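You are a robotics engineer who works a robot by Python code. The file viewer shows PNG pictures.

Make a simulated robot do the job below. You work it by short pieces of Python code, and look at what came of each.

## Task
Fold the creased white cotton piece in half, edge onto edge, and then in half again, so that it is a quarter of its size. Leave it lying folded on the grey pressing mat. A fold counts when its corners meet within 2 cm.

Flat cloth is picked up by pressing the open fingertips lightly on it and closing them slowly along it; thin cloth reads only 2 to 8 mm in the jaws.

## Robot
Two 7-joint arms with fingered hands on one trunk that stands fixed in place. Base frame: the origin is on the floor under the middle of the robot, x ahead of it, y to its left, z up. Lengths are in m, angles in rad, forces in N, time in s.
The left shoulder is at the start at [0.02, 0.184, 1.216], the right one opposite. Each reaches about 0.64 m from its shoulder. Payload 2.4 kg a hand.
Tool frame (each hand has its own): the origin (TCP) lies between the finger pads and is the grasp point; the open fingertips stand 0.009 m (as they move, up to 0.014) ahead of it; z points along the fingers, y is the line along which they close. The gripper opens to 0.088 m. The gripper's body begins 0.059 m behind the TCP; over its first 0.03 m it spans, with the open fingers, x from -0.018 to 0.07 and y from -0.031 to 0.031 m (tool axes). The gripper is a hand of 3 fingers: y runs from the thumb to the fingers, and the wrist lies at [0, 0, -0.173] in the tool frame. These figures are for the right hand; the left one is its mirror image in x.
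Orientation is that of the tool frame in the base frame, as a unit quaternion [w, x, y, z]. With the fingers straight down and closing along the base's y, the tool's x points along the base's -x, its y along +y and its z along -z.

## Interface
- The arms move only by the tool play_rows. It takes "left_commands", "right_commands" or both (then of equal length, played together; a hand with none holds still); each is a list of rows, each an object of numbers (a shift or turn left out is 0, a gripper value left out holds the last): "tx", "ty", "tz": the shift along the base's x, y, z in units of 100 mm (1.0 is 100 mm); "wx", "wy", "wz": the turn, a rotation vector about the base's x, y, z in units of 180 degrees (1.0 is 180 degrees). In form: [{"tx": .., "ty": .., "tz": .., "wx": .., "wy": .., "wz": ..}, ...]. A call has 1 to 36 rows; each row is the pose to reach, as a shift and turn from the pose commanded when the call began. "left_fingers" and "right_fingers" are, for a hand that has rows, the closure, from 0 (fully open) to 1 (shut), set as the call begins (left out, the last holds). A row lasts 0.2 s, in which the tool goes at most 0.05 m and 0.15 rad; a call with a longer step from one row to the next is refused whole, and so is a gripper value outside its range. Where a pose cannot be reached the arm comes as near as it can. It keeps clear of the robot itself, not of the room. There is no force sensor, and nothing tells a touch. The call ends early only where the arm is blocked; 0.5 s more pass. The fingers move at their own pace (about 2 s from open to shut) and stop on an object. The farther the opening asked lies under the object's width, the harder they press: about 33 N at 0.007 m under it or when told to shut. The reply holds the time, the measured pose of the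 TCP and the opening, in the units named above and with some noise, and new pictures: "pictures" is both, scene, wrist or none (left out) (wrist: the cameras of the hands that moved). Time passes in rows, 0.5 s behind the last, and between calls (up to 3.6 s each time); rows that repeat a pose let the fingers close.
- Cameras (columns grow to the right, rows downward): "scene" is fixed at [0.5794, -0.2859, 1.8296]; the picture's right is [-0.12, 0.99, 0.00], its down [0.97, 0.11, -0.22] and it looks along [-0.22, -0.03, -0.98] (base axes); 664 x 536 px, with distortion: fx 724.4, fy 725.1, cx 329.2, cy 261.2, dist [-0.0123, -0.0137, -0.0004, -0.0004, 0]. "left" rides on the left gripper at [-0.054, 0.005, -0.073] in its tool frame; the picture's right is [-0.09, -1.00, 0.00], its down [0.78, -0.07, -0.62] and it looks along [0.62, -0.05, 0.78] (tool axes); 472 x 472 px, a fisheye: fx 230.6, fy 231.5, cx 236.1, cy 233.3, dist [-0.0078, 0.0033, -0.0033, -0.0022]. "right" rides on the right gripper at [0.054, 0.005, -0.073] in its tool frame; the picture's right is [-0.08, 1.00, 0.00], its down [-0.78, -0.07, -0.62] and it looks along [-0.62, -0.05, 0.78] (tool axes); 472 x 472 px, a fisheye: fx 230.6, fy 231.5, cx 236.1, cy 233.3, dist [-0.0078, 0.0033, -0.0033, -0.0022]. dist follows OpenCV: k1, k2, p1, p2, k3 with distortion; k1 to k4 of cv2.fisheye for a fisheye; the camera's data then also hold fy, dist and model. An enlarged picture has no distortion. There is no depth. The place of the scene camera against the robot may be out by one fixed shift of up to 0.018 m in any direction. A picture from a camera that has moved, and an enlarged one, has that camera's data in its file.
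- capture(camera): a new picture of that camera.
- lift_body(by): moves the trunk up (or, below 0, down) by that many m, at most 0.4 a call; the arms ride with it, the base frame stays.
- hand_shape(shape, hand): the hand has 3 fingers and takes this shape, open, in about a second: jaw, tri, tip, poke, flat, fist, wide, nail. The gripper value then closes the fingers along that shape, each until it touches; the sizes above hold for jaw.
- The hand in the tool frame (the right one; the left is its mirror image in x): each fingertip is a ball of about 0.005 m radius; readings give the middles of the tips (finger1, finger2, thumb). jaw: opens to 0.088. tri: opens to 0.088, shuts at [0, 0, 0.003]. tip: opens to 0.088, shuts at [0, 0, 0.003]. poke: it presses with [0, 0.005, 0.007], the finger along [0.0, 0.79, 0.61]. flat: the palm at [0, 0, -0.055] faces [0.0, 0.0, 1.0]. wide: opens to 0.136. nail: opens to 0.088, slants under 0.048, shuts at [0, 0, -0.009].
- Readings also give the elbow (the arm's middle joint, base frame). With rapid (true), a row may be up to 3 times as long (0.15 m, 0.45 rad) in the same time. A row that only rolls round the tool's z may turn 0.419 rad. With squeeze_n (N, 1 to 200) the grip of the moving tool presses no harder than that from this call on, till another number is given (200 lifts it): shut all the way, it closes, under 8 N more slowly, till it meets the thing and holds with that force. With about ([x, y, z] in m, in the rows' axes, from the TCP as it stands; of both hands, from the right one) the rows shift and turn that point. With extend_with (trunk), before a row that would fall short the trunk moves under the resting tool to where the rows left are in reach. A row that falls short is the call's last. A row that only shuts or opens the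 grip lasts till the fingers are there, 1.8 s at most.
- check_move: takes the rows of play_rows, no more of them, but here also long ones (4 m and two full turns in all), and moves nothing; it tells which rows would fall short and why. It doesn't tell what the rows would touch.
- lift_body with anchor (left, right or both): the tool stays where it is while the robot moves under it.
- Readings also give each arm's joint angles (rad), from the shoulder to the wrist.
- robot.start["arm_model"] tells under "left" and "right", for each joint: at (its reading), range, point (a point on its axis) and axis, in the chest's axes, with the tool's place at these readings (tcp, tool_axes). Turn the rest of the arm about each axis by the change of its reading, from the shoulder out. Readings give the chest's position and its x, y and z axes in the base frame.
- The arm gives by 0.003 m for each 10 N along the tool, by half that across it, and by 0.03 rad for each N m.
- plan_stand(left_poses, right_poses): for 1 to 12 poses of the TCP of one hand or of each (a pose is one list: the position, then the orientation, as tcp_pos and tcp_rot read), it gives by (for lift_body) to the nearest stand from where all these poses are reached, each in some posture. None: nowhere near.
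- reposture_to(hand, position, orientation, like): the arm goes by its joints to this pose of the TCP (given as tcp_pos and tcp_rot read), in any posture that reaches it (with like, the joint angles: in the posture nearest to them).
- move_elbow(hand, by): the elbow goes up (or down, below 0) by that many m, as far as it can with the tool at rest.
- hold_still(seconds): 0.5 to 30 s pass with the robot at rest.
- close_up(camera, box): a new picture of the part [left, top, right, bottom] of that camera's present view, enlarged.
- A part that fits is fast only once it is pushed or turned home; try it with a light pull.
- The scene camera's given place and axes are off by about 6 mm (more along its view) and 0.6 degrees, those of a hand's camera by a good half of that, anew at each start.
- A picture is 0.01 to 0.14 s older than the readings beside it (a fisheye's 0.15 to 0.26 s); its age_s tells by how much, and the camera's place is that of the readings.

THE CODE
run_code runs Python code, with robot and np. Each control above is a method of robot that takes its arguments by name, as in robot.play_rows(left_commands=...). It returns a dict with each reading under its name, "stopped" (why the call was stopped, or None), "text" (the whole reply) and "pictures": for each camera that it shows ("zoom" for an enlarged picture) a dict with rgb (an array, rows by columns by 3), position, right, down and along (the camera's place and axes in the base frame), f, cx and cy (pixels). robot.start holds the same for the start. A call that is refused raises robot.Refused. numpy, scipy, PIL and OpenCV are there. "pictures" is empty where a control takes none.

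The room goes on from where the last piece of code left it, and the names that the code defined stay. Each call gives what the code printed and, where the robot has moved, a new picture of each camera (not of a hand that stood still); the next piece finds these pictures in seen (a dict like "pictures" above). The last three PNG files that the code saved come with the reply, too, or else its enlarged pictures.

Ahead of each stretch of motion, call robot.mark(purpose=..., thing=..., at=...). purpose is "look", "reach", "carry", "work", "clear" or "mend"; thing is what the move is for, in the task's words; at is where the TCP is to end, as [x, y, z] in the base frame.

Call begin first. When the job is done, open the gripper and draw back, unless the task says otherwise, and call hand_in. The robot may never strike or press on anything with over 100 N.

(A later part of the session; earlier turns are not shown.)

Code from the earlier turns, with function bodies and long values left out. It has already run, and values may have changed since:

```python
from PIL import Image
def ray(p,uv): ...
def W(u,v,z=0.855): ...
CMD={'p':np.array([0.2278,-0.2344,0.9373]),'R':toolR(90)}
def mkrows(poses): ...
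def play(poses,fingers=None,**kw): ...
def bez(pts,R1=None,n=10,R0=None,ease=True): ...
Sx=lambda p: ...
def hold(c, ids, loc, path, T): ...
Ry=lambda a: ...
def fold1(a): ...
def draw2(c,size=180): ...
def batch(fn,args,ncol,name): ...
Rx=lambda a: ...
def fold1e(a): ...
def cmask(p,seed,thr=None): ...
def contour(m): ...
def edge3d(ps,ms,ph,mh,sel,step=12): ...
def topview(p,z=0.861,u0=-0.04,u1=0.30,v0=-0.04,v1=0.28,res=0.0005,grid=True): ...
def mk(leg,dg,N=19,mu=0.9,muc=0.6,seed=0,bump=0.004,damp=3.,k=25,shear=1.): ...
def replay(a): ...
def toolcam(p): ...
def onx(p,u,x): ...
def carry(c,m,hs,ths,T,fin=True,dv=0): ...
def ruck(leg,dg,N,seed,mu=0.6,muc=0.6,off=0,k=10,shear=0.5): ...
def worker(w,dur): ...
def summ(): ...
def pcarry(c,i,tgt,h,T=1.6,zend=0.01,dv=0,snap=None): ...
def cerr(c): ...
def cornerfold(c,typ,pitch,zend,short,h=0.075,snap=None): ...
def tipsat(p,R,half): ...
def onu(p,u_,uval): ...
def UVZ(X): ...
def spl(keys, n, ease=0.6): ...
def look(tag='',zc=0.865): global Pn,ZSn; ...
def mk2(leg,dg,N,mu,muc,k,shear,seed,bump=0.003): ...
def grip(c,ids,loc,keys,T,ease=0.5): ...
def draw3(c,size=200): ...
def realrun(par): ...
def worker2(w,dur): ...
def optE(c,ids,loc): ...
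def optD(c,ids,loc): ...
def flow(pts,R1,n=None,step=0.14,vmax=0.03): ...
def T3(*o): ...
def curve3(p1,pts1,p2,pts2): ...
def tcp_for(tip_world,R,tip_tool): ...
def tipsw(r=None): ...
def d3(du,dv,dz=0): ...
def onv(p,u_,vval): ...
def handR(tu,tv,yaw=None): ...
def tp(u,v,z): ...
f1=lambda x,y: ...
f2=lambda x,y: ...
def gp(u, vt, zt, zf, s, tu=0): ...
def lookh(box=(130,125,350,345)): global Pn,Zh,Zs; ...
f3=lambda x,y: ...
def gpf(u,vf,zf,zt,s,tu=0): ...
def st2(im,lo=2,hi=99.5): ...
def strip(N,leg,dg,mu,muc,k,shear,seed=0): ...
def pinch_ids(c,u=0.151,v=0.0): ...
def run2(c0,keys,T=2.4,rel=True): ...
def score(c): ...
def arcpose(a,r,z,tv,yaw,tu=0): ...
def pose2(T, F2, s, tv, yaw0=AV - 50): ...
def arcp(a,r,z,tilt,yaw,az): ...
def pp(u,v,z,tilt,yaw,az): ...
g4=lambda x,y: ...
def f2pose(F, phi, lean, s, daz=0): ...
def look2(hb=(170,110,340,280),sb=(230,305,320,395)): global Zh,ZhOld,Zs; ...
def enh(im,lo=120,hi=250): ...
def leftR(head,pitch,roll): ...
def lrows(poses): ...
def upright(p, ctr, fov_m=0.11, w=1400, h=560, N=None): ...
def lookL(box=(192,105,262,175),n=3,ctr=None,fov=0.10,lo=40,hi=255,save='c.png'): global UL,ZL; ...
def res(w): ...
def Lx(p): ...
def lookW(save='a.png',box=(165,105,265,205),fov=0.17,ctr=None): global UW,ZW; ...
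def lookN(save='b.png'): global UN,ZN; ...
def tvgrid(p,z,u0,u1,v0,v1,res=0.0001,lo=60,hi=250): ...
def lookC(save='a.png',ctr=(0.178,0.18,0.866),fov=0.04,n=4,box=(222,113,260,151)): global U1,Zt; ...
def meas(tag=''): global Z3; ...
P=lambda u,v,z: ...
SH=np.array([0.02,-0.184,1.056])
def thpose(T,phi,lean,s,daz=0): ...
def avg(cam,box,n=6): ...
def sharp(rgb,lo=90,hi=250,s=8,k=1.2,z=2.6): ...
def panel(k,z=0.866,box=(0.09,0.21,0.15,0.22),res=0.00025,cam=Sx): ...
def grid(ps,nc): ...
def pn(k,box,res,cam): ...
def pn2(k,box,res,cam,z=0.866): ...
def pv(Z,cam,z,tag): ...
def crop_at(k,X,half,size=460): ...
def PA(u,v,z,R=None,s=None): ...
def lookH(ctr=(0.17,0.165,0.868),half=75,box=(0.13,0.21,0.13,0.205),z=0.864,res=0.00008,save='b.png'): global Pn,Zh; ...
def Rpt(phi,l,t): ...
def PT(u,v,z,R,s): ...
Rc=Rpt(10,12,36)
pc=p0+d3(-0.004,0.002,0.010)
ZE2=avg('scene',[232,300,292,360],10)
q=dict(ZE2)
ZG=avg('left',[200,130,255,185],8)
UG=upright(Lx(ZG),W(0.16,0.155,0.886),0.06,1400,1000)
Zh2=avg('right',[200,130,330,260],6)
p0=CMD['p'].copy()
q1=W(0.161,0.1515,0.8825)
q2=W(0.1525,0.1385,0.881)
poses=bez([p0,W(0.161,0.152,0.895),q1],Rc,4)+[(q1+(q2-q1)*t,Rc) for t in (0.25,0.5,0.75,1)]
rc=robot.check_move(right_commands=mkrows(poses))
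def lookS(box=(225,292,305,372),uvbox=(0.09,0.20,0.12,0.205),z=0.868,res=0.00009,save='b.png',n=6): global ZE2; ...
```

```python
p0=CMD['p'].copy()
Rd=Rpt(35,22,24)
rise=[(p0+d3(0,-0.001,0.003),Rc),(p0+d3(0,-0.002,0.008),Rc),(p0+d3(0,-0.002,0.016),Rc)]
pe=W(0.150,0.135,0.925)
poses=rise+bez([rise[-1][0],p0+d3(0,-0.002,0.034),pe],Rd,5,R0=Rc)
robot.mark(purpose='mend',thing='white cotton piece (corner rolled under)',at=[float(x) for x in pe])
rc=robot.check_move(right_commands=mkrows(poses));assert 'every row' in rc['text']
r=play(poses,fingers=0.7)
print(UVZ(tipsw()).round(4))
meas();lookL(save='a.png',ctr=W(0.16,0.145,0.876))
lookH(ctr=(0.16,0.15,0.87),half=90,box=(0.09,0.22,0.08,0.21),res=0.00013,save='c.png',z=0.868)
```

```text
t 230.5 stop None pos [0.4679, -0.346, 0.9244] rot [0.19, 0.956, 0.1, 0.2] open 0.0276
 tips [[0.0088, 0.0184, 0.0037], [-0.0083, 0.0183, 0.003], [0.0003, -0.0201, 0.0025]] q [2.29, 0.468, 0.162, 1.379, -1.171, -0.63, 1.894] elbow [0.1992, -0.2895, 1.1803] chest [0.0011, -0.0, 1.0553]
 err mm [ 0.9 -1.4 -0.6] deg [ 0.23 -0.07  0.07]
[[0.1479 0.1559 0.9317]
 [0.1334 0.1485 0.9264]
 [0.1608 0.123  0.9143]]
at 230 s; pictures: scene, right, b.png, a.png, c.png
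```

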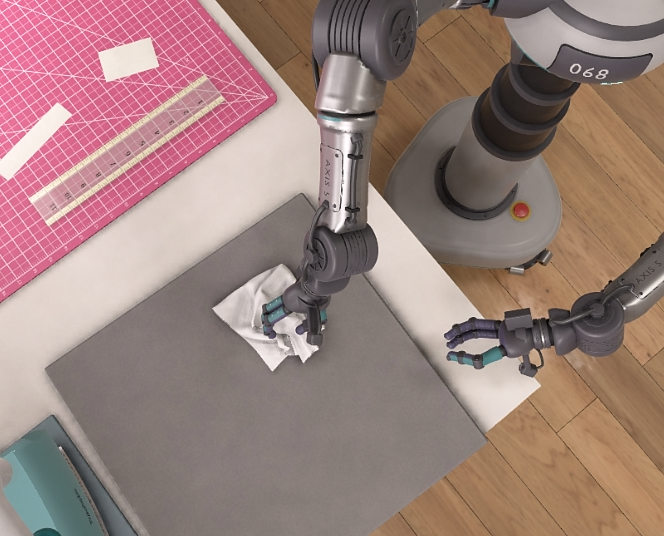

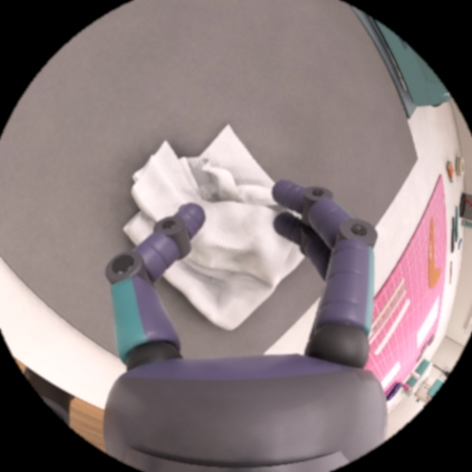

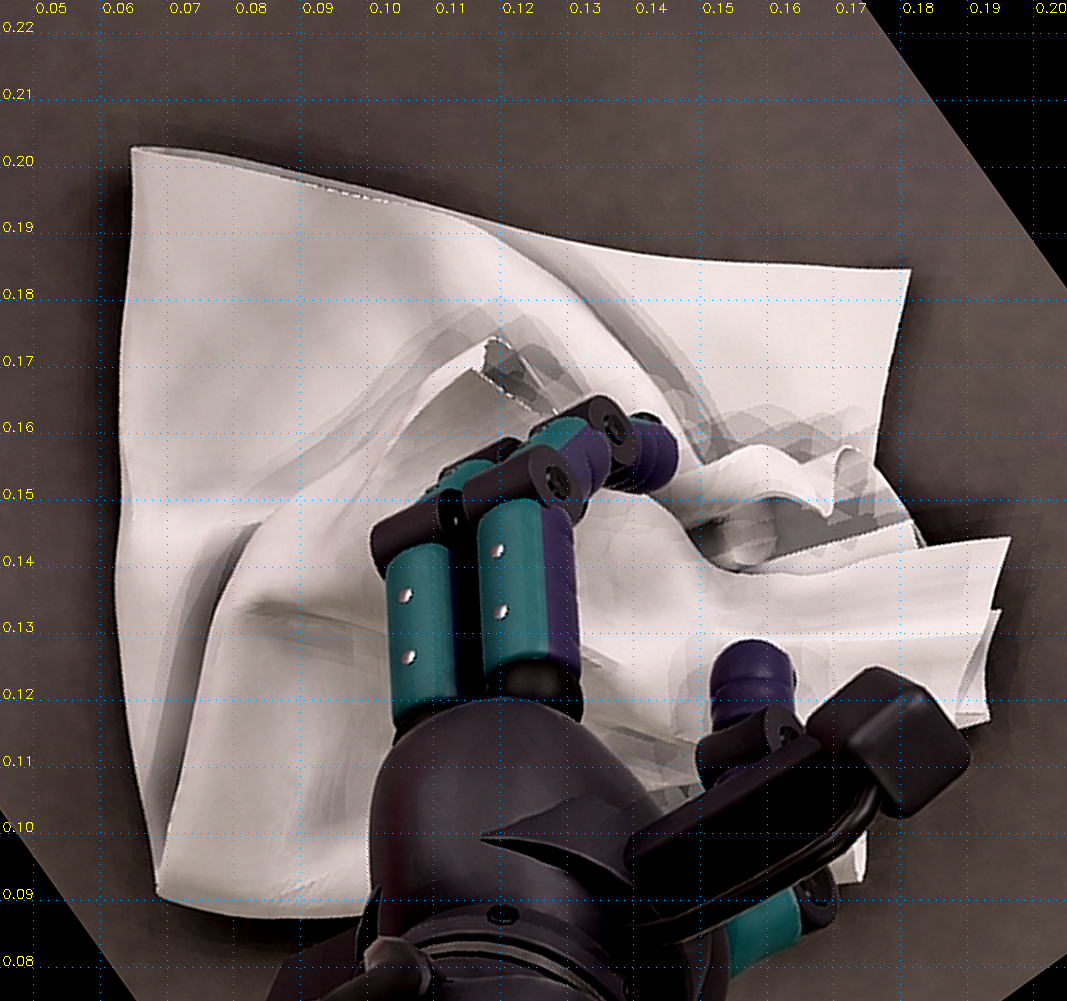

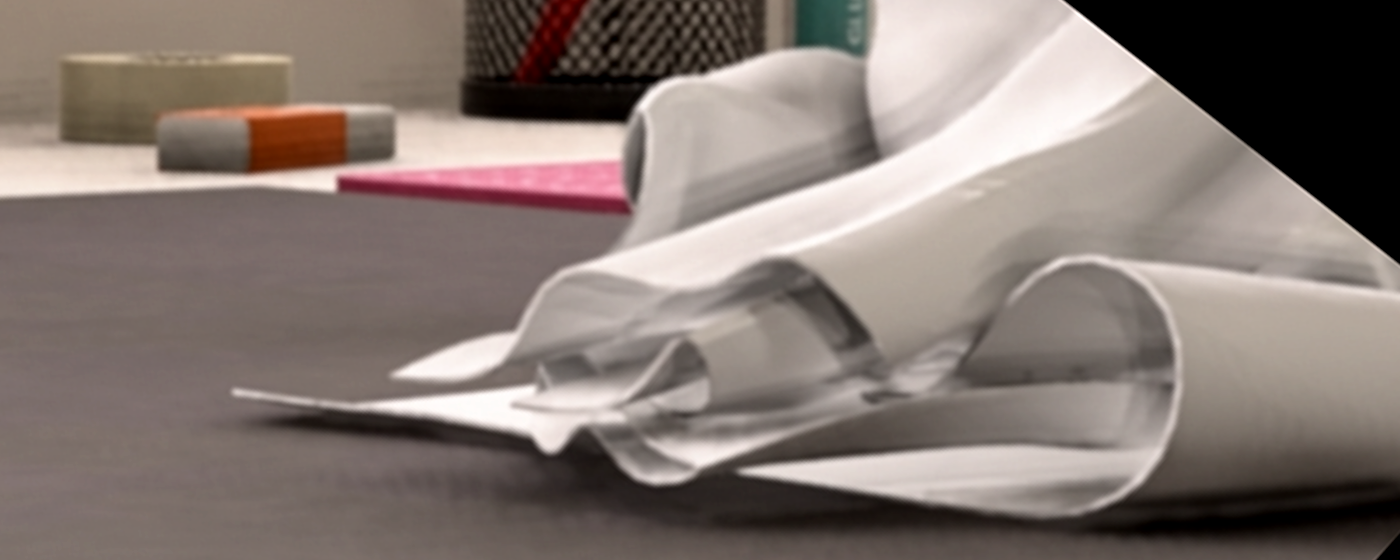

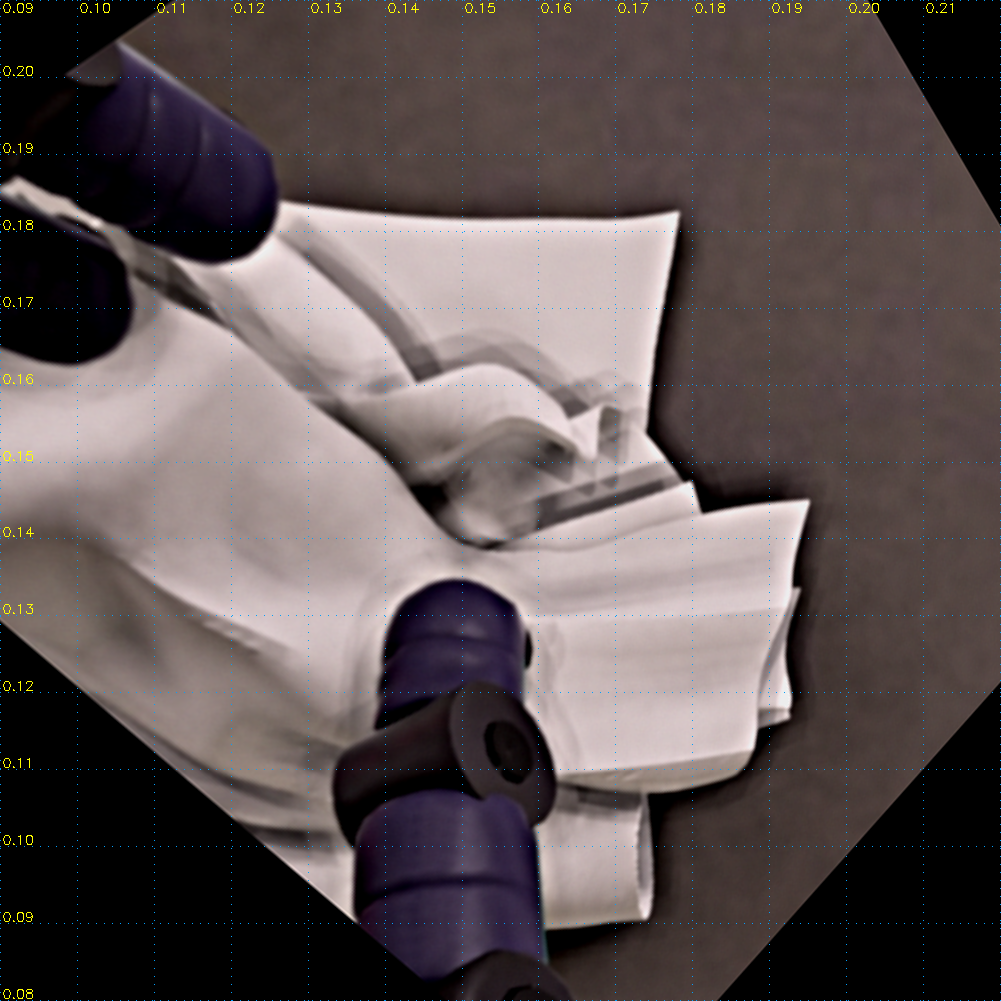

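```python
lookS(box=(240,305,300,365),uvbox=(0.12,0.19,0.13,0.19),z=0.882,res=0.00006,n=8)
ZG=avg('left',[205,125,245,165],8)
UG=upright(Lx(ZG),W(0.158,0.155,0.876),0.04,1400,1200)
Image.fromarray(sharp(UG['rgb'],20,260,14,0.8,1)).save('a.png')
Zh2=avg('right',[185,145,265,225],8)
Image.fromarray(sharp(Zh2['rgb'],60,260,8,1.0,2.4)).save('c.png')
print(UVZ(Zh2['position']))
```

```text
[[0.18623179 0.12407115 1.0071    ]]
at 230 s; pictures: b.png, a.png, c.png
```

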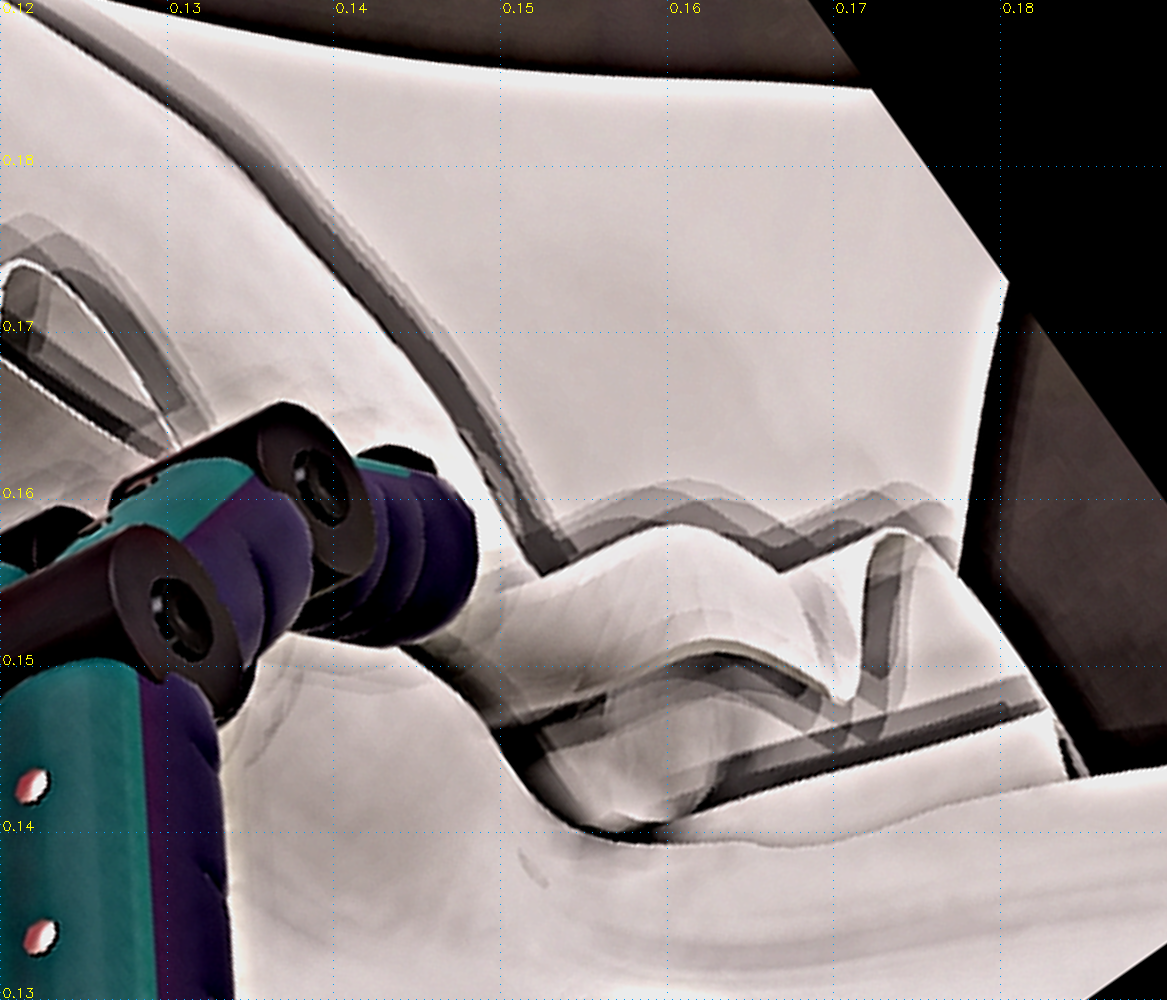

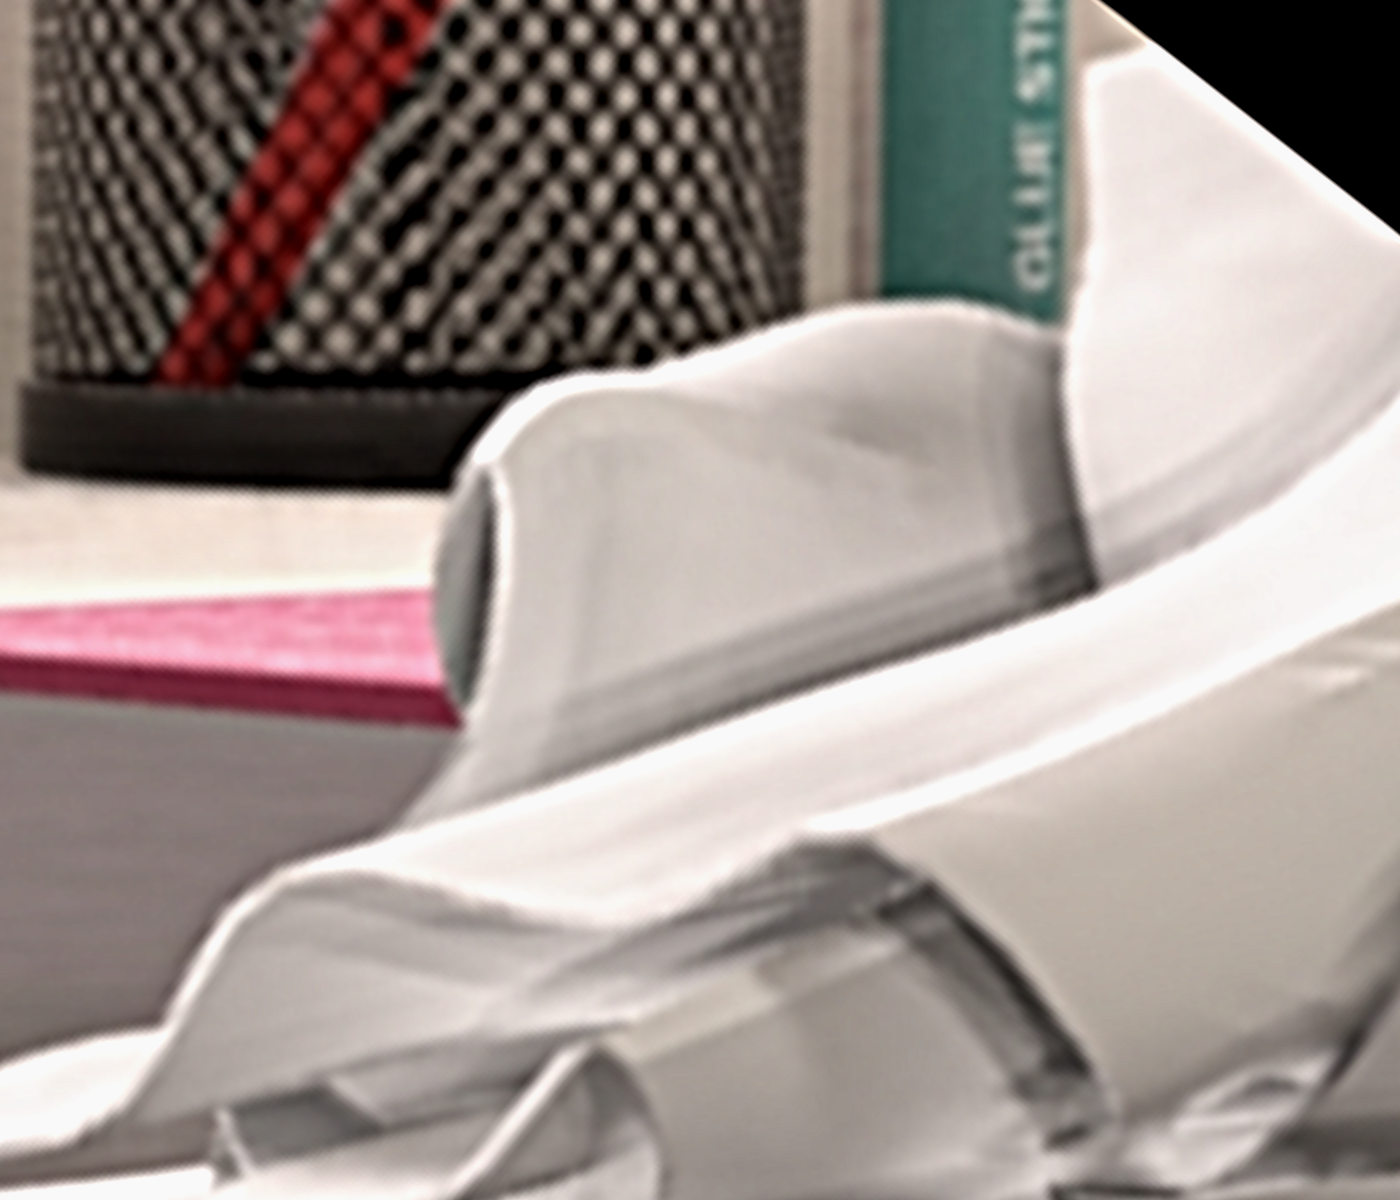

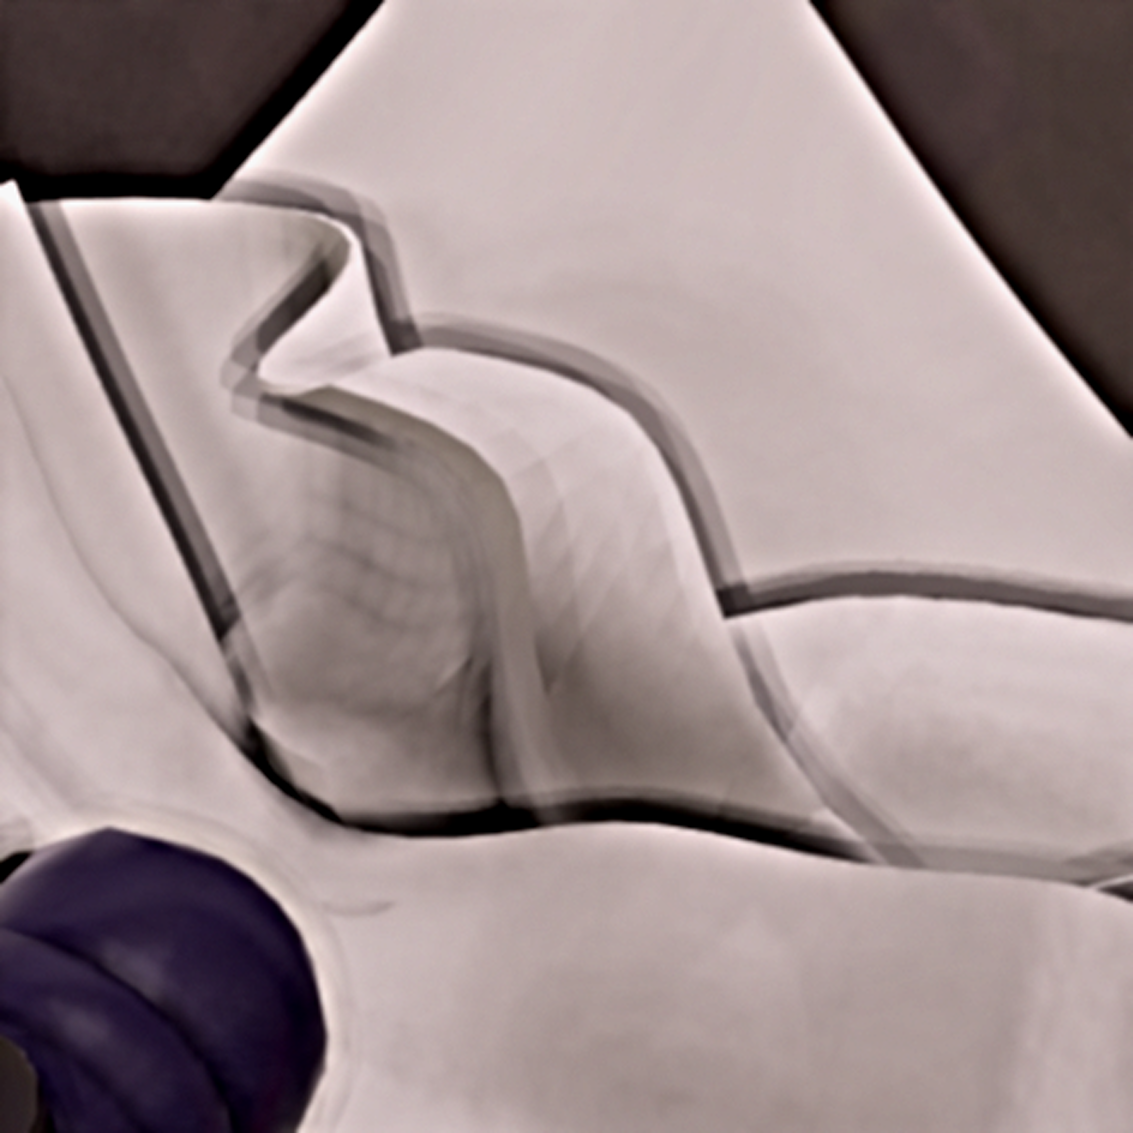

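```python
Zh2=avg('right',[120,130,330,340],6)
Image.fromarray(sharp(Zh2['rgb'],60,270,8,1.0,2.4)).save('c.png')
ZG=avg('left',[160,100,270,210],6)
UG=upright(Lx(ZG),W(0.14,0.14,0.882),0.15,1400,650)
Image.fromarray(sharp(UG['rgb'],20,270,14,0.8,1)).save('a.png')
```

```text
at 230 s; pictures: c.png, a.png
```

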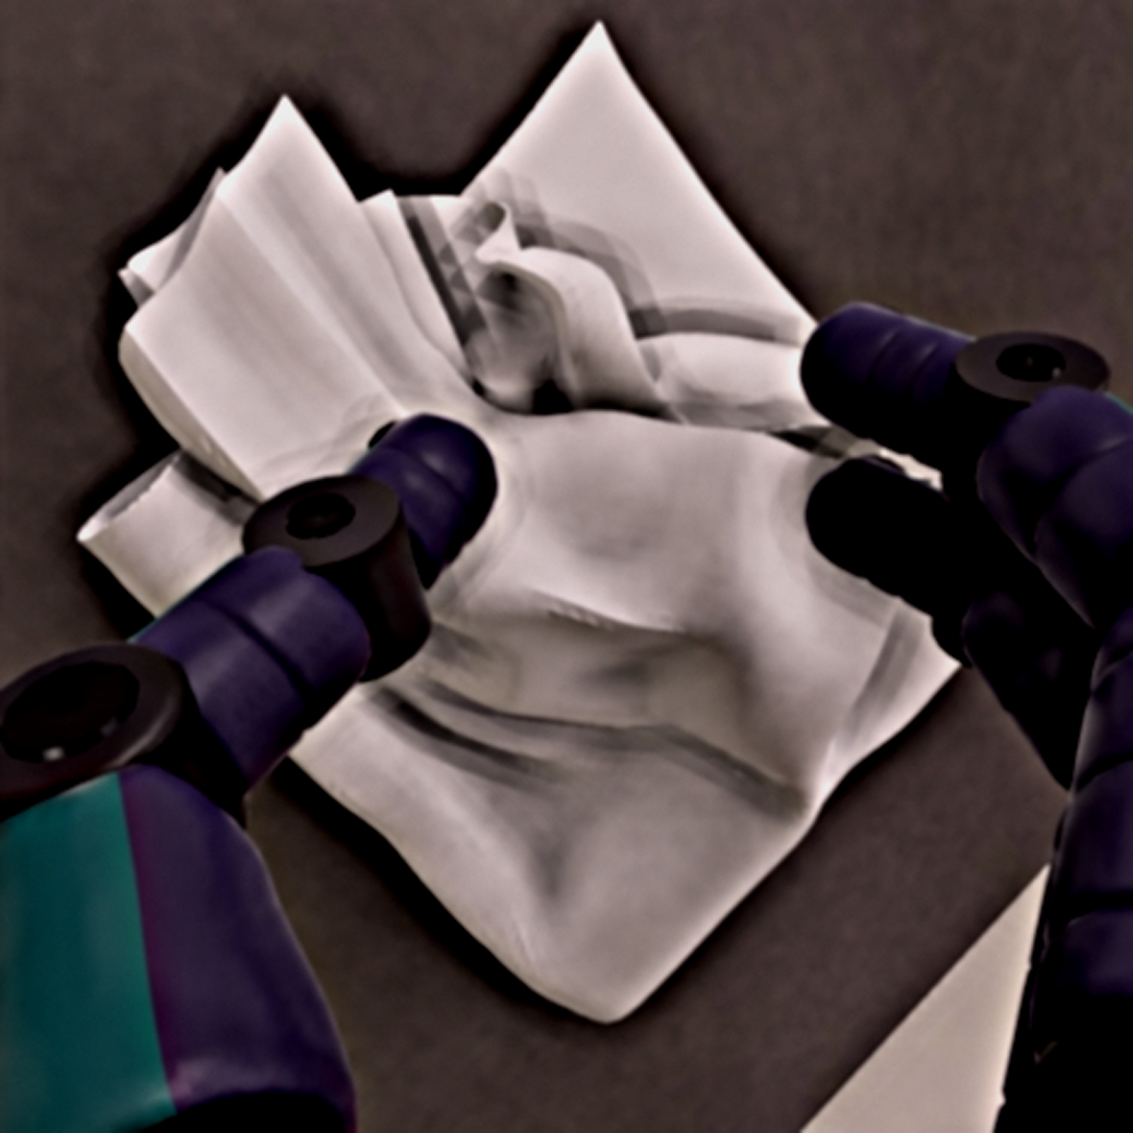

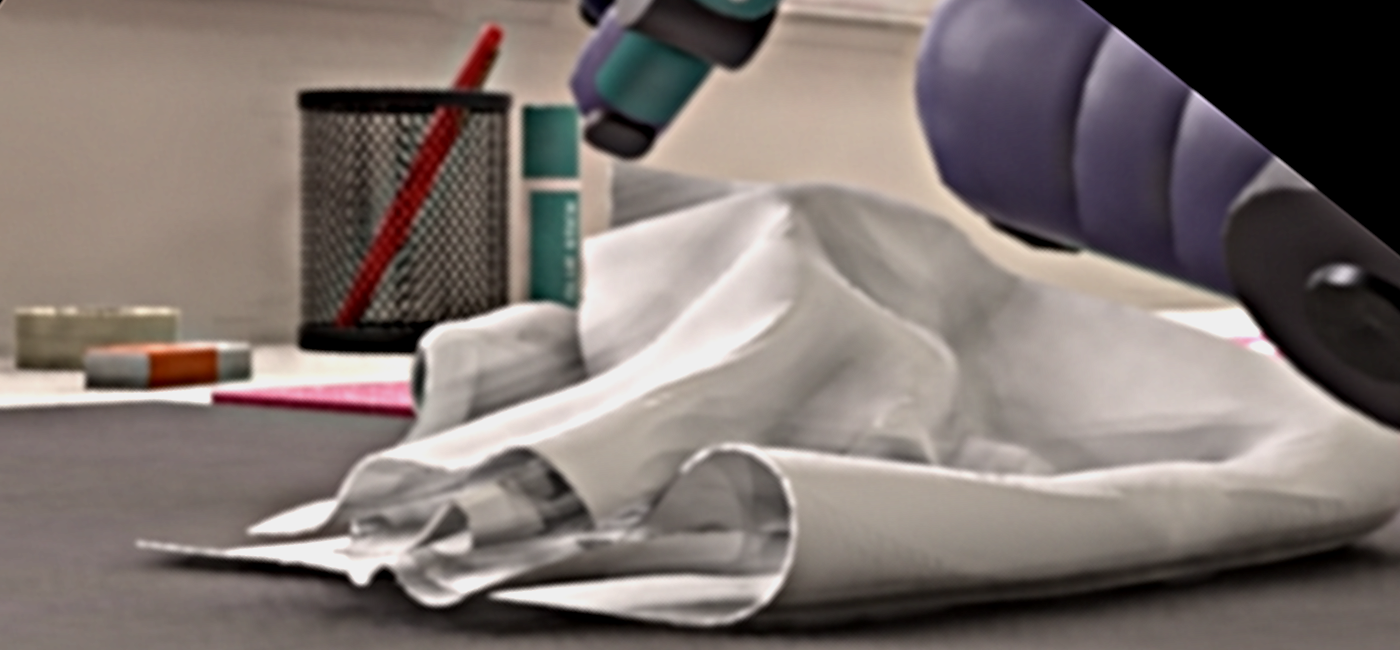

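```python
def zside(Uimg,px,uvp):
    # height of the side ray where it passes closest (in plan) to uvp, and the miss in plan
    d=ray(Uimg,px)[0];o=Uimg['position'];T=W(*uvp,0.87)
    t=((T-o)[:2]@d[:2])/(d[:2]@d[:2]);X=o+t*d
    return X[2],UVZ(X)[0][:2]
zc=zside(UL,(235,391),(0.1815,0.185));print(zc)
for n,px,q in [('Btip',(392,376),(0.196,0.144)),('Bvalley',(505,362),(0.194,0.135)),('Bcrest',(565,270),(0.192,0.129)),('Bcrest2',(790,258),(0.188,0.112)),('Bfoot',(880,372),(0.183,0.108)),('Atip',(512,405),(0.194,0.133)),('Acrest',(690,338),(0.19,0.12)),('loop',(655,483),(0.193,0.117)),('Arev',(542,365),(0.183,0.147)),('outer',(1095,257),(0.174,0.097)),('tower',(690,75),(0.168,0.15))]:
    z,xy=zside(UL,px,q);print(n,round(z-zc[0]+0.863,4),xy.round(4))
```

```text
(np.float64(0.8661865532794781), array([0.17527628, 0.18056097]))
Btip 0.8686 [0.1913 0.1404]
Bvalley 0.8701 [0.1893 0.1311]
Bcrest 0.8763 [0.1885 0.126 ]
Bcrest2 0.8779 [0.1848 0.109 ]
Bfoot 0.8709 [0.1805 0.1056]
Atip 0.8675 [0.1899 0.1297]
Acrest 0.8725 [0.1862 0.1166]
loop 0.864 [0.1906 0.1149]
Arev 0.8682 [0.1771 0.1421]
outer 0.8781 [0.1724 0.0953]
tower 0.8875 [0.1616 0.1443]
at 230 s; pictures: none, as the robot has not moved
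```

```python
Re=Rpt(-8,10,2.5);s4=0.0345
pg=PT(0.1765,0.1045,0.8725,Re,s4)
print(UVZ(tipsat(pg,Re,s4/2)).round(4))
poses=bez([CMD['p'],pg+d3(-0.004,0.0,0.048),pg+d3(0.001,0.0,0.018),pg],Re,10)
print([np.linalg.norm(p-0.173*R[:,2]-SH).round(3) for p,R in poses])
for p,R in poses: print(UVZ(tipsat(p,R,s4/2)).round(3).tolist())
robot.mark(purpose='mend',thing='white cotton piece (open the second fold to reach the rolled corner)',at=[float(x) for x in pg])
rc=robot.check_move(right_commands=mkrows(poses));print(rc['text']);assert 'every row' in rc['text']
r=play(poses,fingers=0.735)
print(UVZ(tipsw()).round(4))
lookH(ctr=(0.178,0.125,0.87),half=80,box=(0.135,0.215,0.085,0.17),res=0.00009,z=0.872)
lookL(save='a.png',ctr=W(0.175,0.125,0.874))
```

```text
[[0.1891 0.1375 0.8754]
 [0.1735 0.1398 0.8726]
 [0.1765 0.1045 0.8725]]
[np.float64(0.392), np.float64(0.396), np.float64(0.402), np.float64(0.41), np.float64(0.418), np.float64(0.427), np.float64(0.437), np.float64(0.446), np.float64(0.454), np.float64(0.459)]
[[0.153, 0.151, 0.931], [0.139, 0.145, 0.926], [0.163, 0.121, 0.915]]
[[0.16, 0.148, 0.929], [0.146, 0.143, 0.924], [0.168, 0.117, 0.914]]
[[0.167, 0.145, 0.925], [0.152, 0.141, 0.92], [0.172, 0.113, 0.911]]
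[[0.173, 0.143, 0.918], [0.158, 0.14, 0.914], [0.176, 0.11, 0.906]]
[[0.178, 0.142, 0.91], [0.163, 0.139, 0.907], [0.178, 0.108, 0.9]]
[[0.182, 0.14, 0.902], [0.167, 0.139, 0.898], [0.179, 0.106, 0.893]]
[[0.185, 0.139, 0.893], [0.17, 0.139, 0.89], [0.179, 0.105, 0.886]]
[[0.187, 0.139, 0.886], [0.172, 0.139, 0.883], [0.178, 0.105, 0.88]]
[[0.188, 0.138, 0.879], [0.173, 0.14, 0.877], [0.177, 0.105, 0.876]]
[[0.189, 0.137, 0.875], [0.174, 0.14, 0.873], [0.176, 0.104, 0.872]]
every row is in reach
right fingertips at the last pose, as now bent (base frame): [[0.498, -0.32, 0.876], [0.489, -0.333, 0.873], [0.464, -0.302, 0.873]]
t 232.9 stop None pos [0.4796, -0.3153, 0.8771] rot [-0.015, 0.901, 0.424, 0.089] open 0.024
 tips [[0.0085, 0.0164, 0.0033], [-0.0086, 0.0164, 0.0027], [0.0002, -0.0177, 0.0023]] q [1.737, 0.497, 0.738, 0.499, -0.696, -1.243, 0.517] elbow [0.238, -0.2832, 1.0716] chest [0.001, -0.0, 1.0553]
 err mm [0.6 0.3 0.9] deg [-0.19 -0.2  -0.05]
[[0.1902 0.1368 0.8761]
 [0.1734 0.1393 0.8737]
 [0.1772 0.1042 0.874 ]]
at 233 s; pictures: scene, right, b.png, a.png
```

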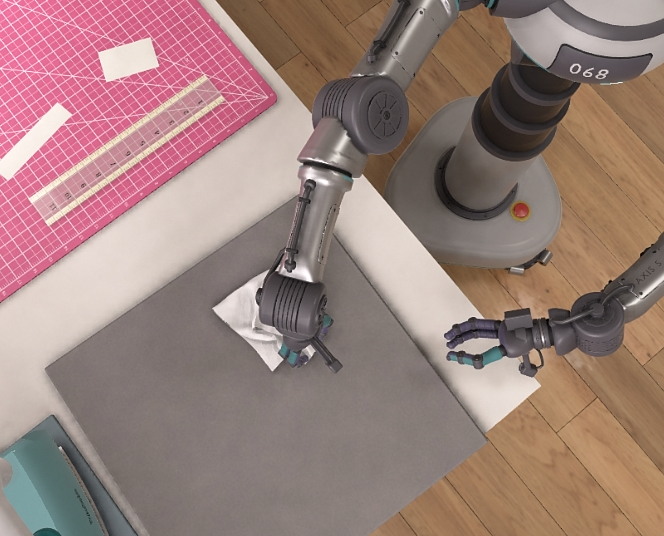

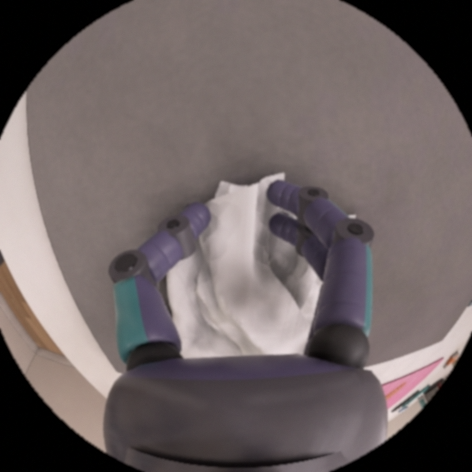

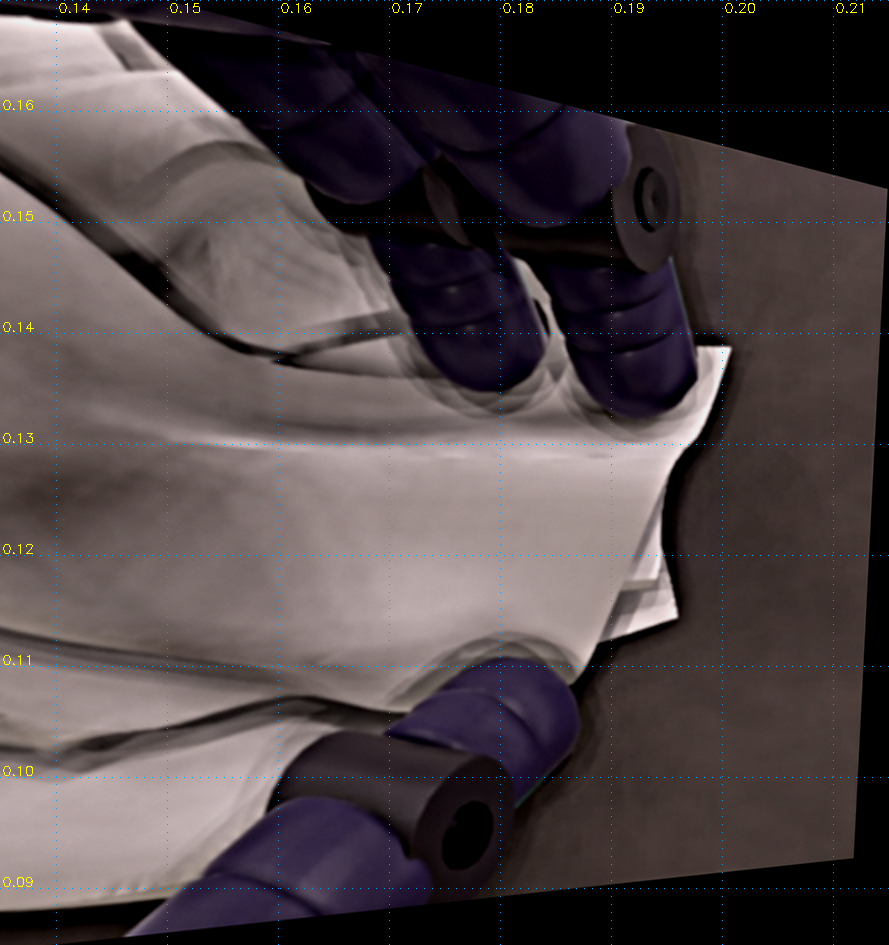

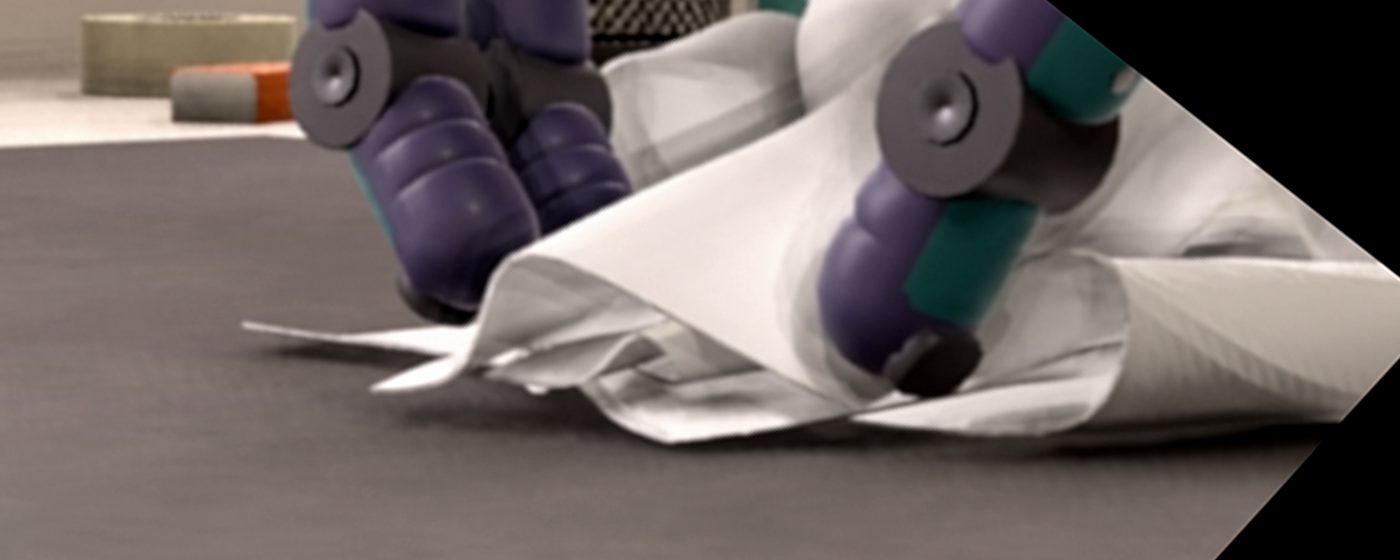

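```python
Re=Rpt(-8,10,3.8)
p0=CMD['p']+d3(-0.001,0,-0.0021)
print(np.linalg.norm(p0-0.173*Re[:,2]-SH))
r=play([(p0,Re)]);print(UVZ(tipsw()).round(4))
r=play([(p0,Re),(p0+[0,0,0.0004],Re),(p0+[0,0,0.0008],Re),(p0+[0,0,0.0008],Re)],fingers=1.0,squeeze_n=10)
print(UVZ(tipsw()).round(4))
lookH(ctr=(0.178,0.125,0.87),half=80,box=(0.135,0.215,0.085,0.17),res=0.00009,z=0.872)
lookL(save='a.png',ctr=W(0.175,0.125,0.874))
```

```text
0.45524150298787586
t 233.4 stop None pos [0.4793, -0.3151, 0.8736] rot [-0.006, 0.9, 0.426, 0.092] open 0.024
 tips [[0.0085, 0.0164, 0.0033], [-0.0086, 0.0164, 0.0027], [0.0002, -0.0177, 0.0023]] q [1.775, 0.529, 0.717, 0.606, -0.721, -1.18, 0.557] elbow [0.236, -0.2919, 1.0837] chest [0.0011, -0.0, 1.0553]
 err mm [ 1.1  1.2 -0.5] deg [-0.16  0.04  0.11]
[[0.1901 0.1364 0.8729]
 [0.1734 0.139  0.8706]
 [0.1771 0.104  0.8702]]
t 234.7 stop None pos [0.479, -0.3164, 0.8754] rot [-0.006, 0.9, 0.425, 0.094] open 0.0
 tips [[0.0078, 0.005, 0.0043], [-0.0078, 0.0066, 0.0042], [0.0006, -0.0057, 0.0027]] q [1.777, 0.531, 0.716, 0.602, -0.721, -1.182, 0.553] elbow [0.2352, -0.2918, 1.0783] chest [0.001, -0.0, 1.0553]
 err mm [ 0.8 -0.1  0.5] deg [-0.05 -0.17  0.01]
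[[0.1869 0.1261 0.8729]
 [0.1719 0.13   0.8704]
 [0.1781 0.1165 0.8725]]
at 235 s; pictures: scene, right, b.png, a.png
```

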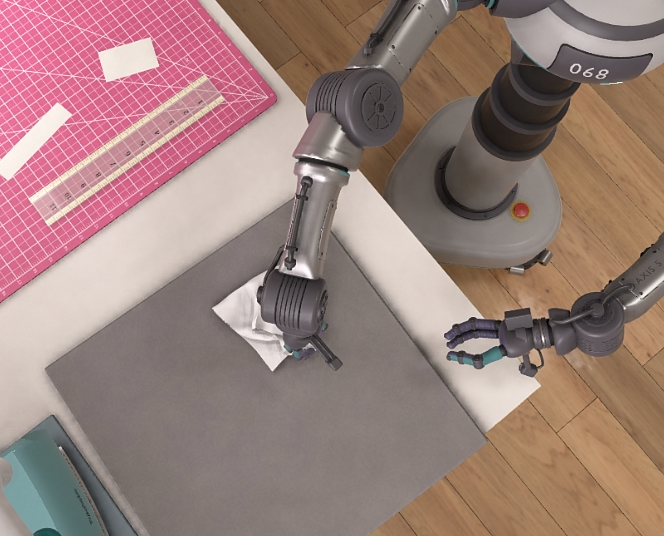

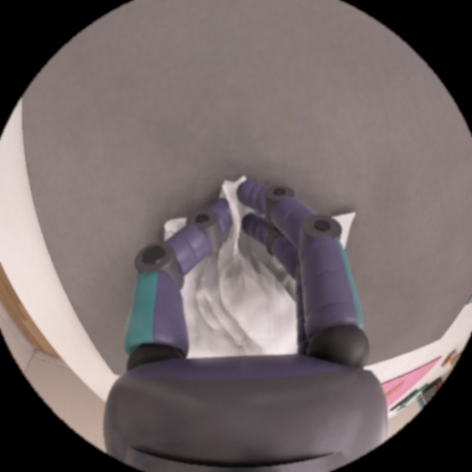

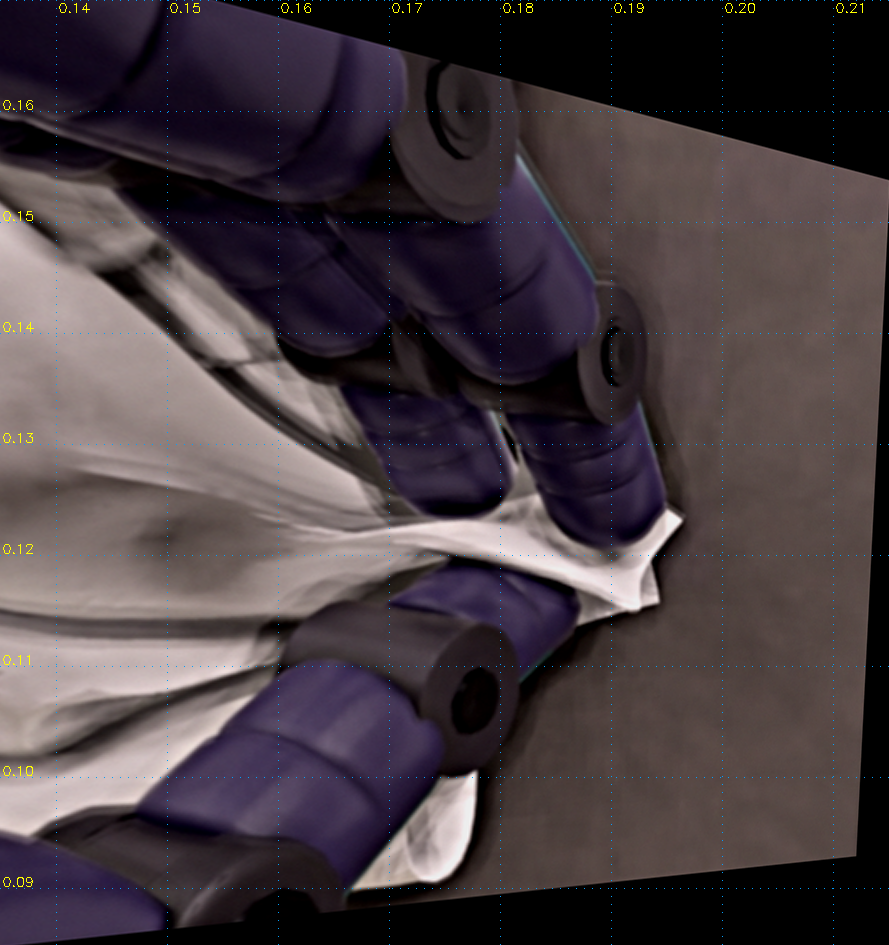

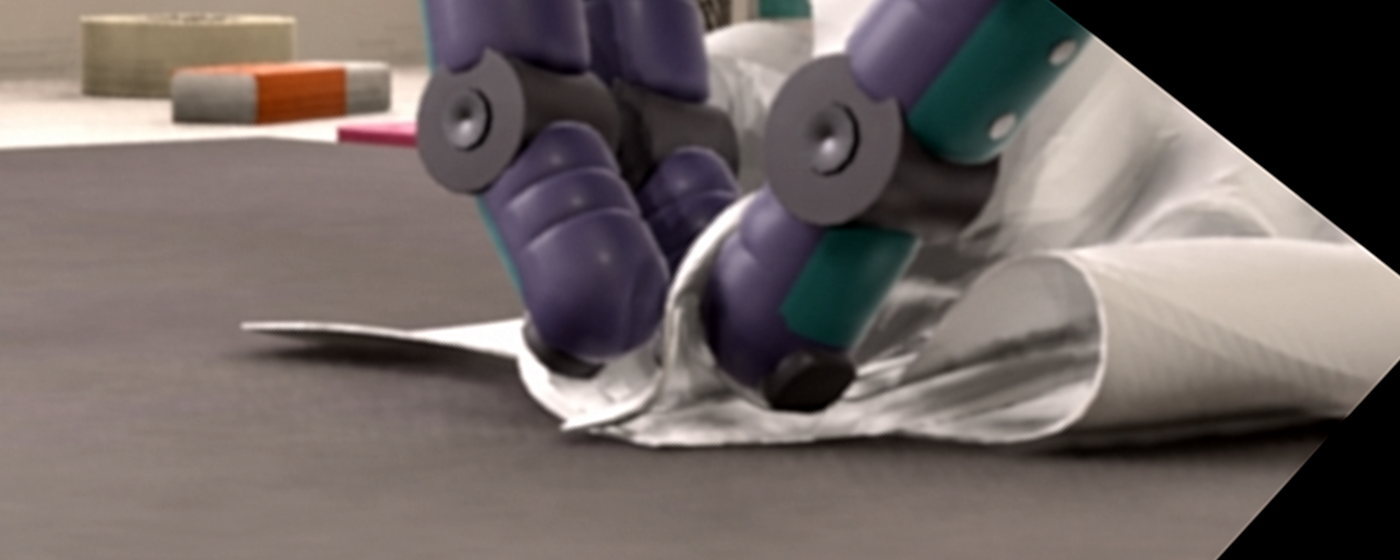

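```python
p0=CMD['p'].copy()
pe=W(0.168,0.098,0.922)
Rf=Rpt(-8,6,6)
poses=bez([p0,p0+[0,0,0.025],pe],Rf,7)
robot.mark(purpose='mend',thing='white cotton piece (open the second fold to reach the rolled corner)',at=[float(x) for x in pe])
rc=robot.check_move(right_commands=mkrows(poses));assert 'every row' in rc['text']
r=play(poses)
print(UVZ(tipsw()).round(4))
def lookW2(ctr=(0.14,0.12,0.89),fov=0.18,box=(150,100,275,225),save='a.png',n=3):
    global ZG,UG
    ZG=avg('left',box,n);UG=upright(Lx(ZG),W(*ctr),fov,1400,800)
    Image.fromarray(sharp(UG['rgb'],20,270,14,0.6,1)).save(save)
lookW2();meas()
```

```text
t 237.1 stop None pos [0.4551, -0.3052, 0.9207] rot [0.025, 0.902, 0.425, 0.072] open 0.0
 tips [[0.0085, 0.0012, 0.0038], [-0.0081, 0.0043, 0.0046], [-0.001, -0.0063, 0.0041]] q [2.061, 0.611, 0.632, 0.998, -0.869, -1.161, 0.789] elbow [0.2099, -0.3111, 1.1322] chest [0.0009, 0.0006, 1.0543]
 err mm [-0.4 -0.1 -1.3] deg [ 0.14 -0.25 -0.05]
[[0.1767 0.0981 0.918 ]
 [0.1609 0.1036 0.9157]
 [0.1663 0.0921 0.9159]]
at 237 s; pictures: scene, right, a.png, b.png
```

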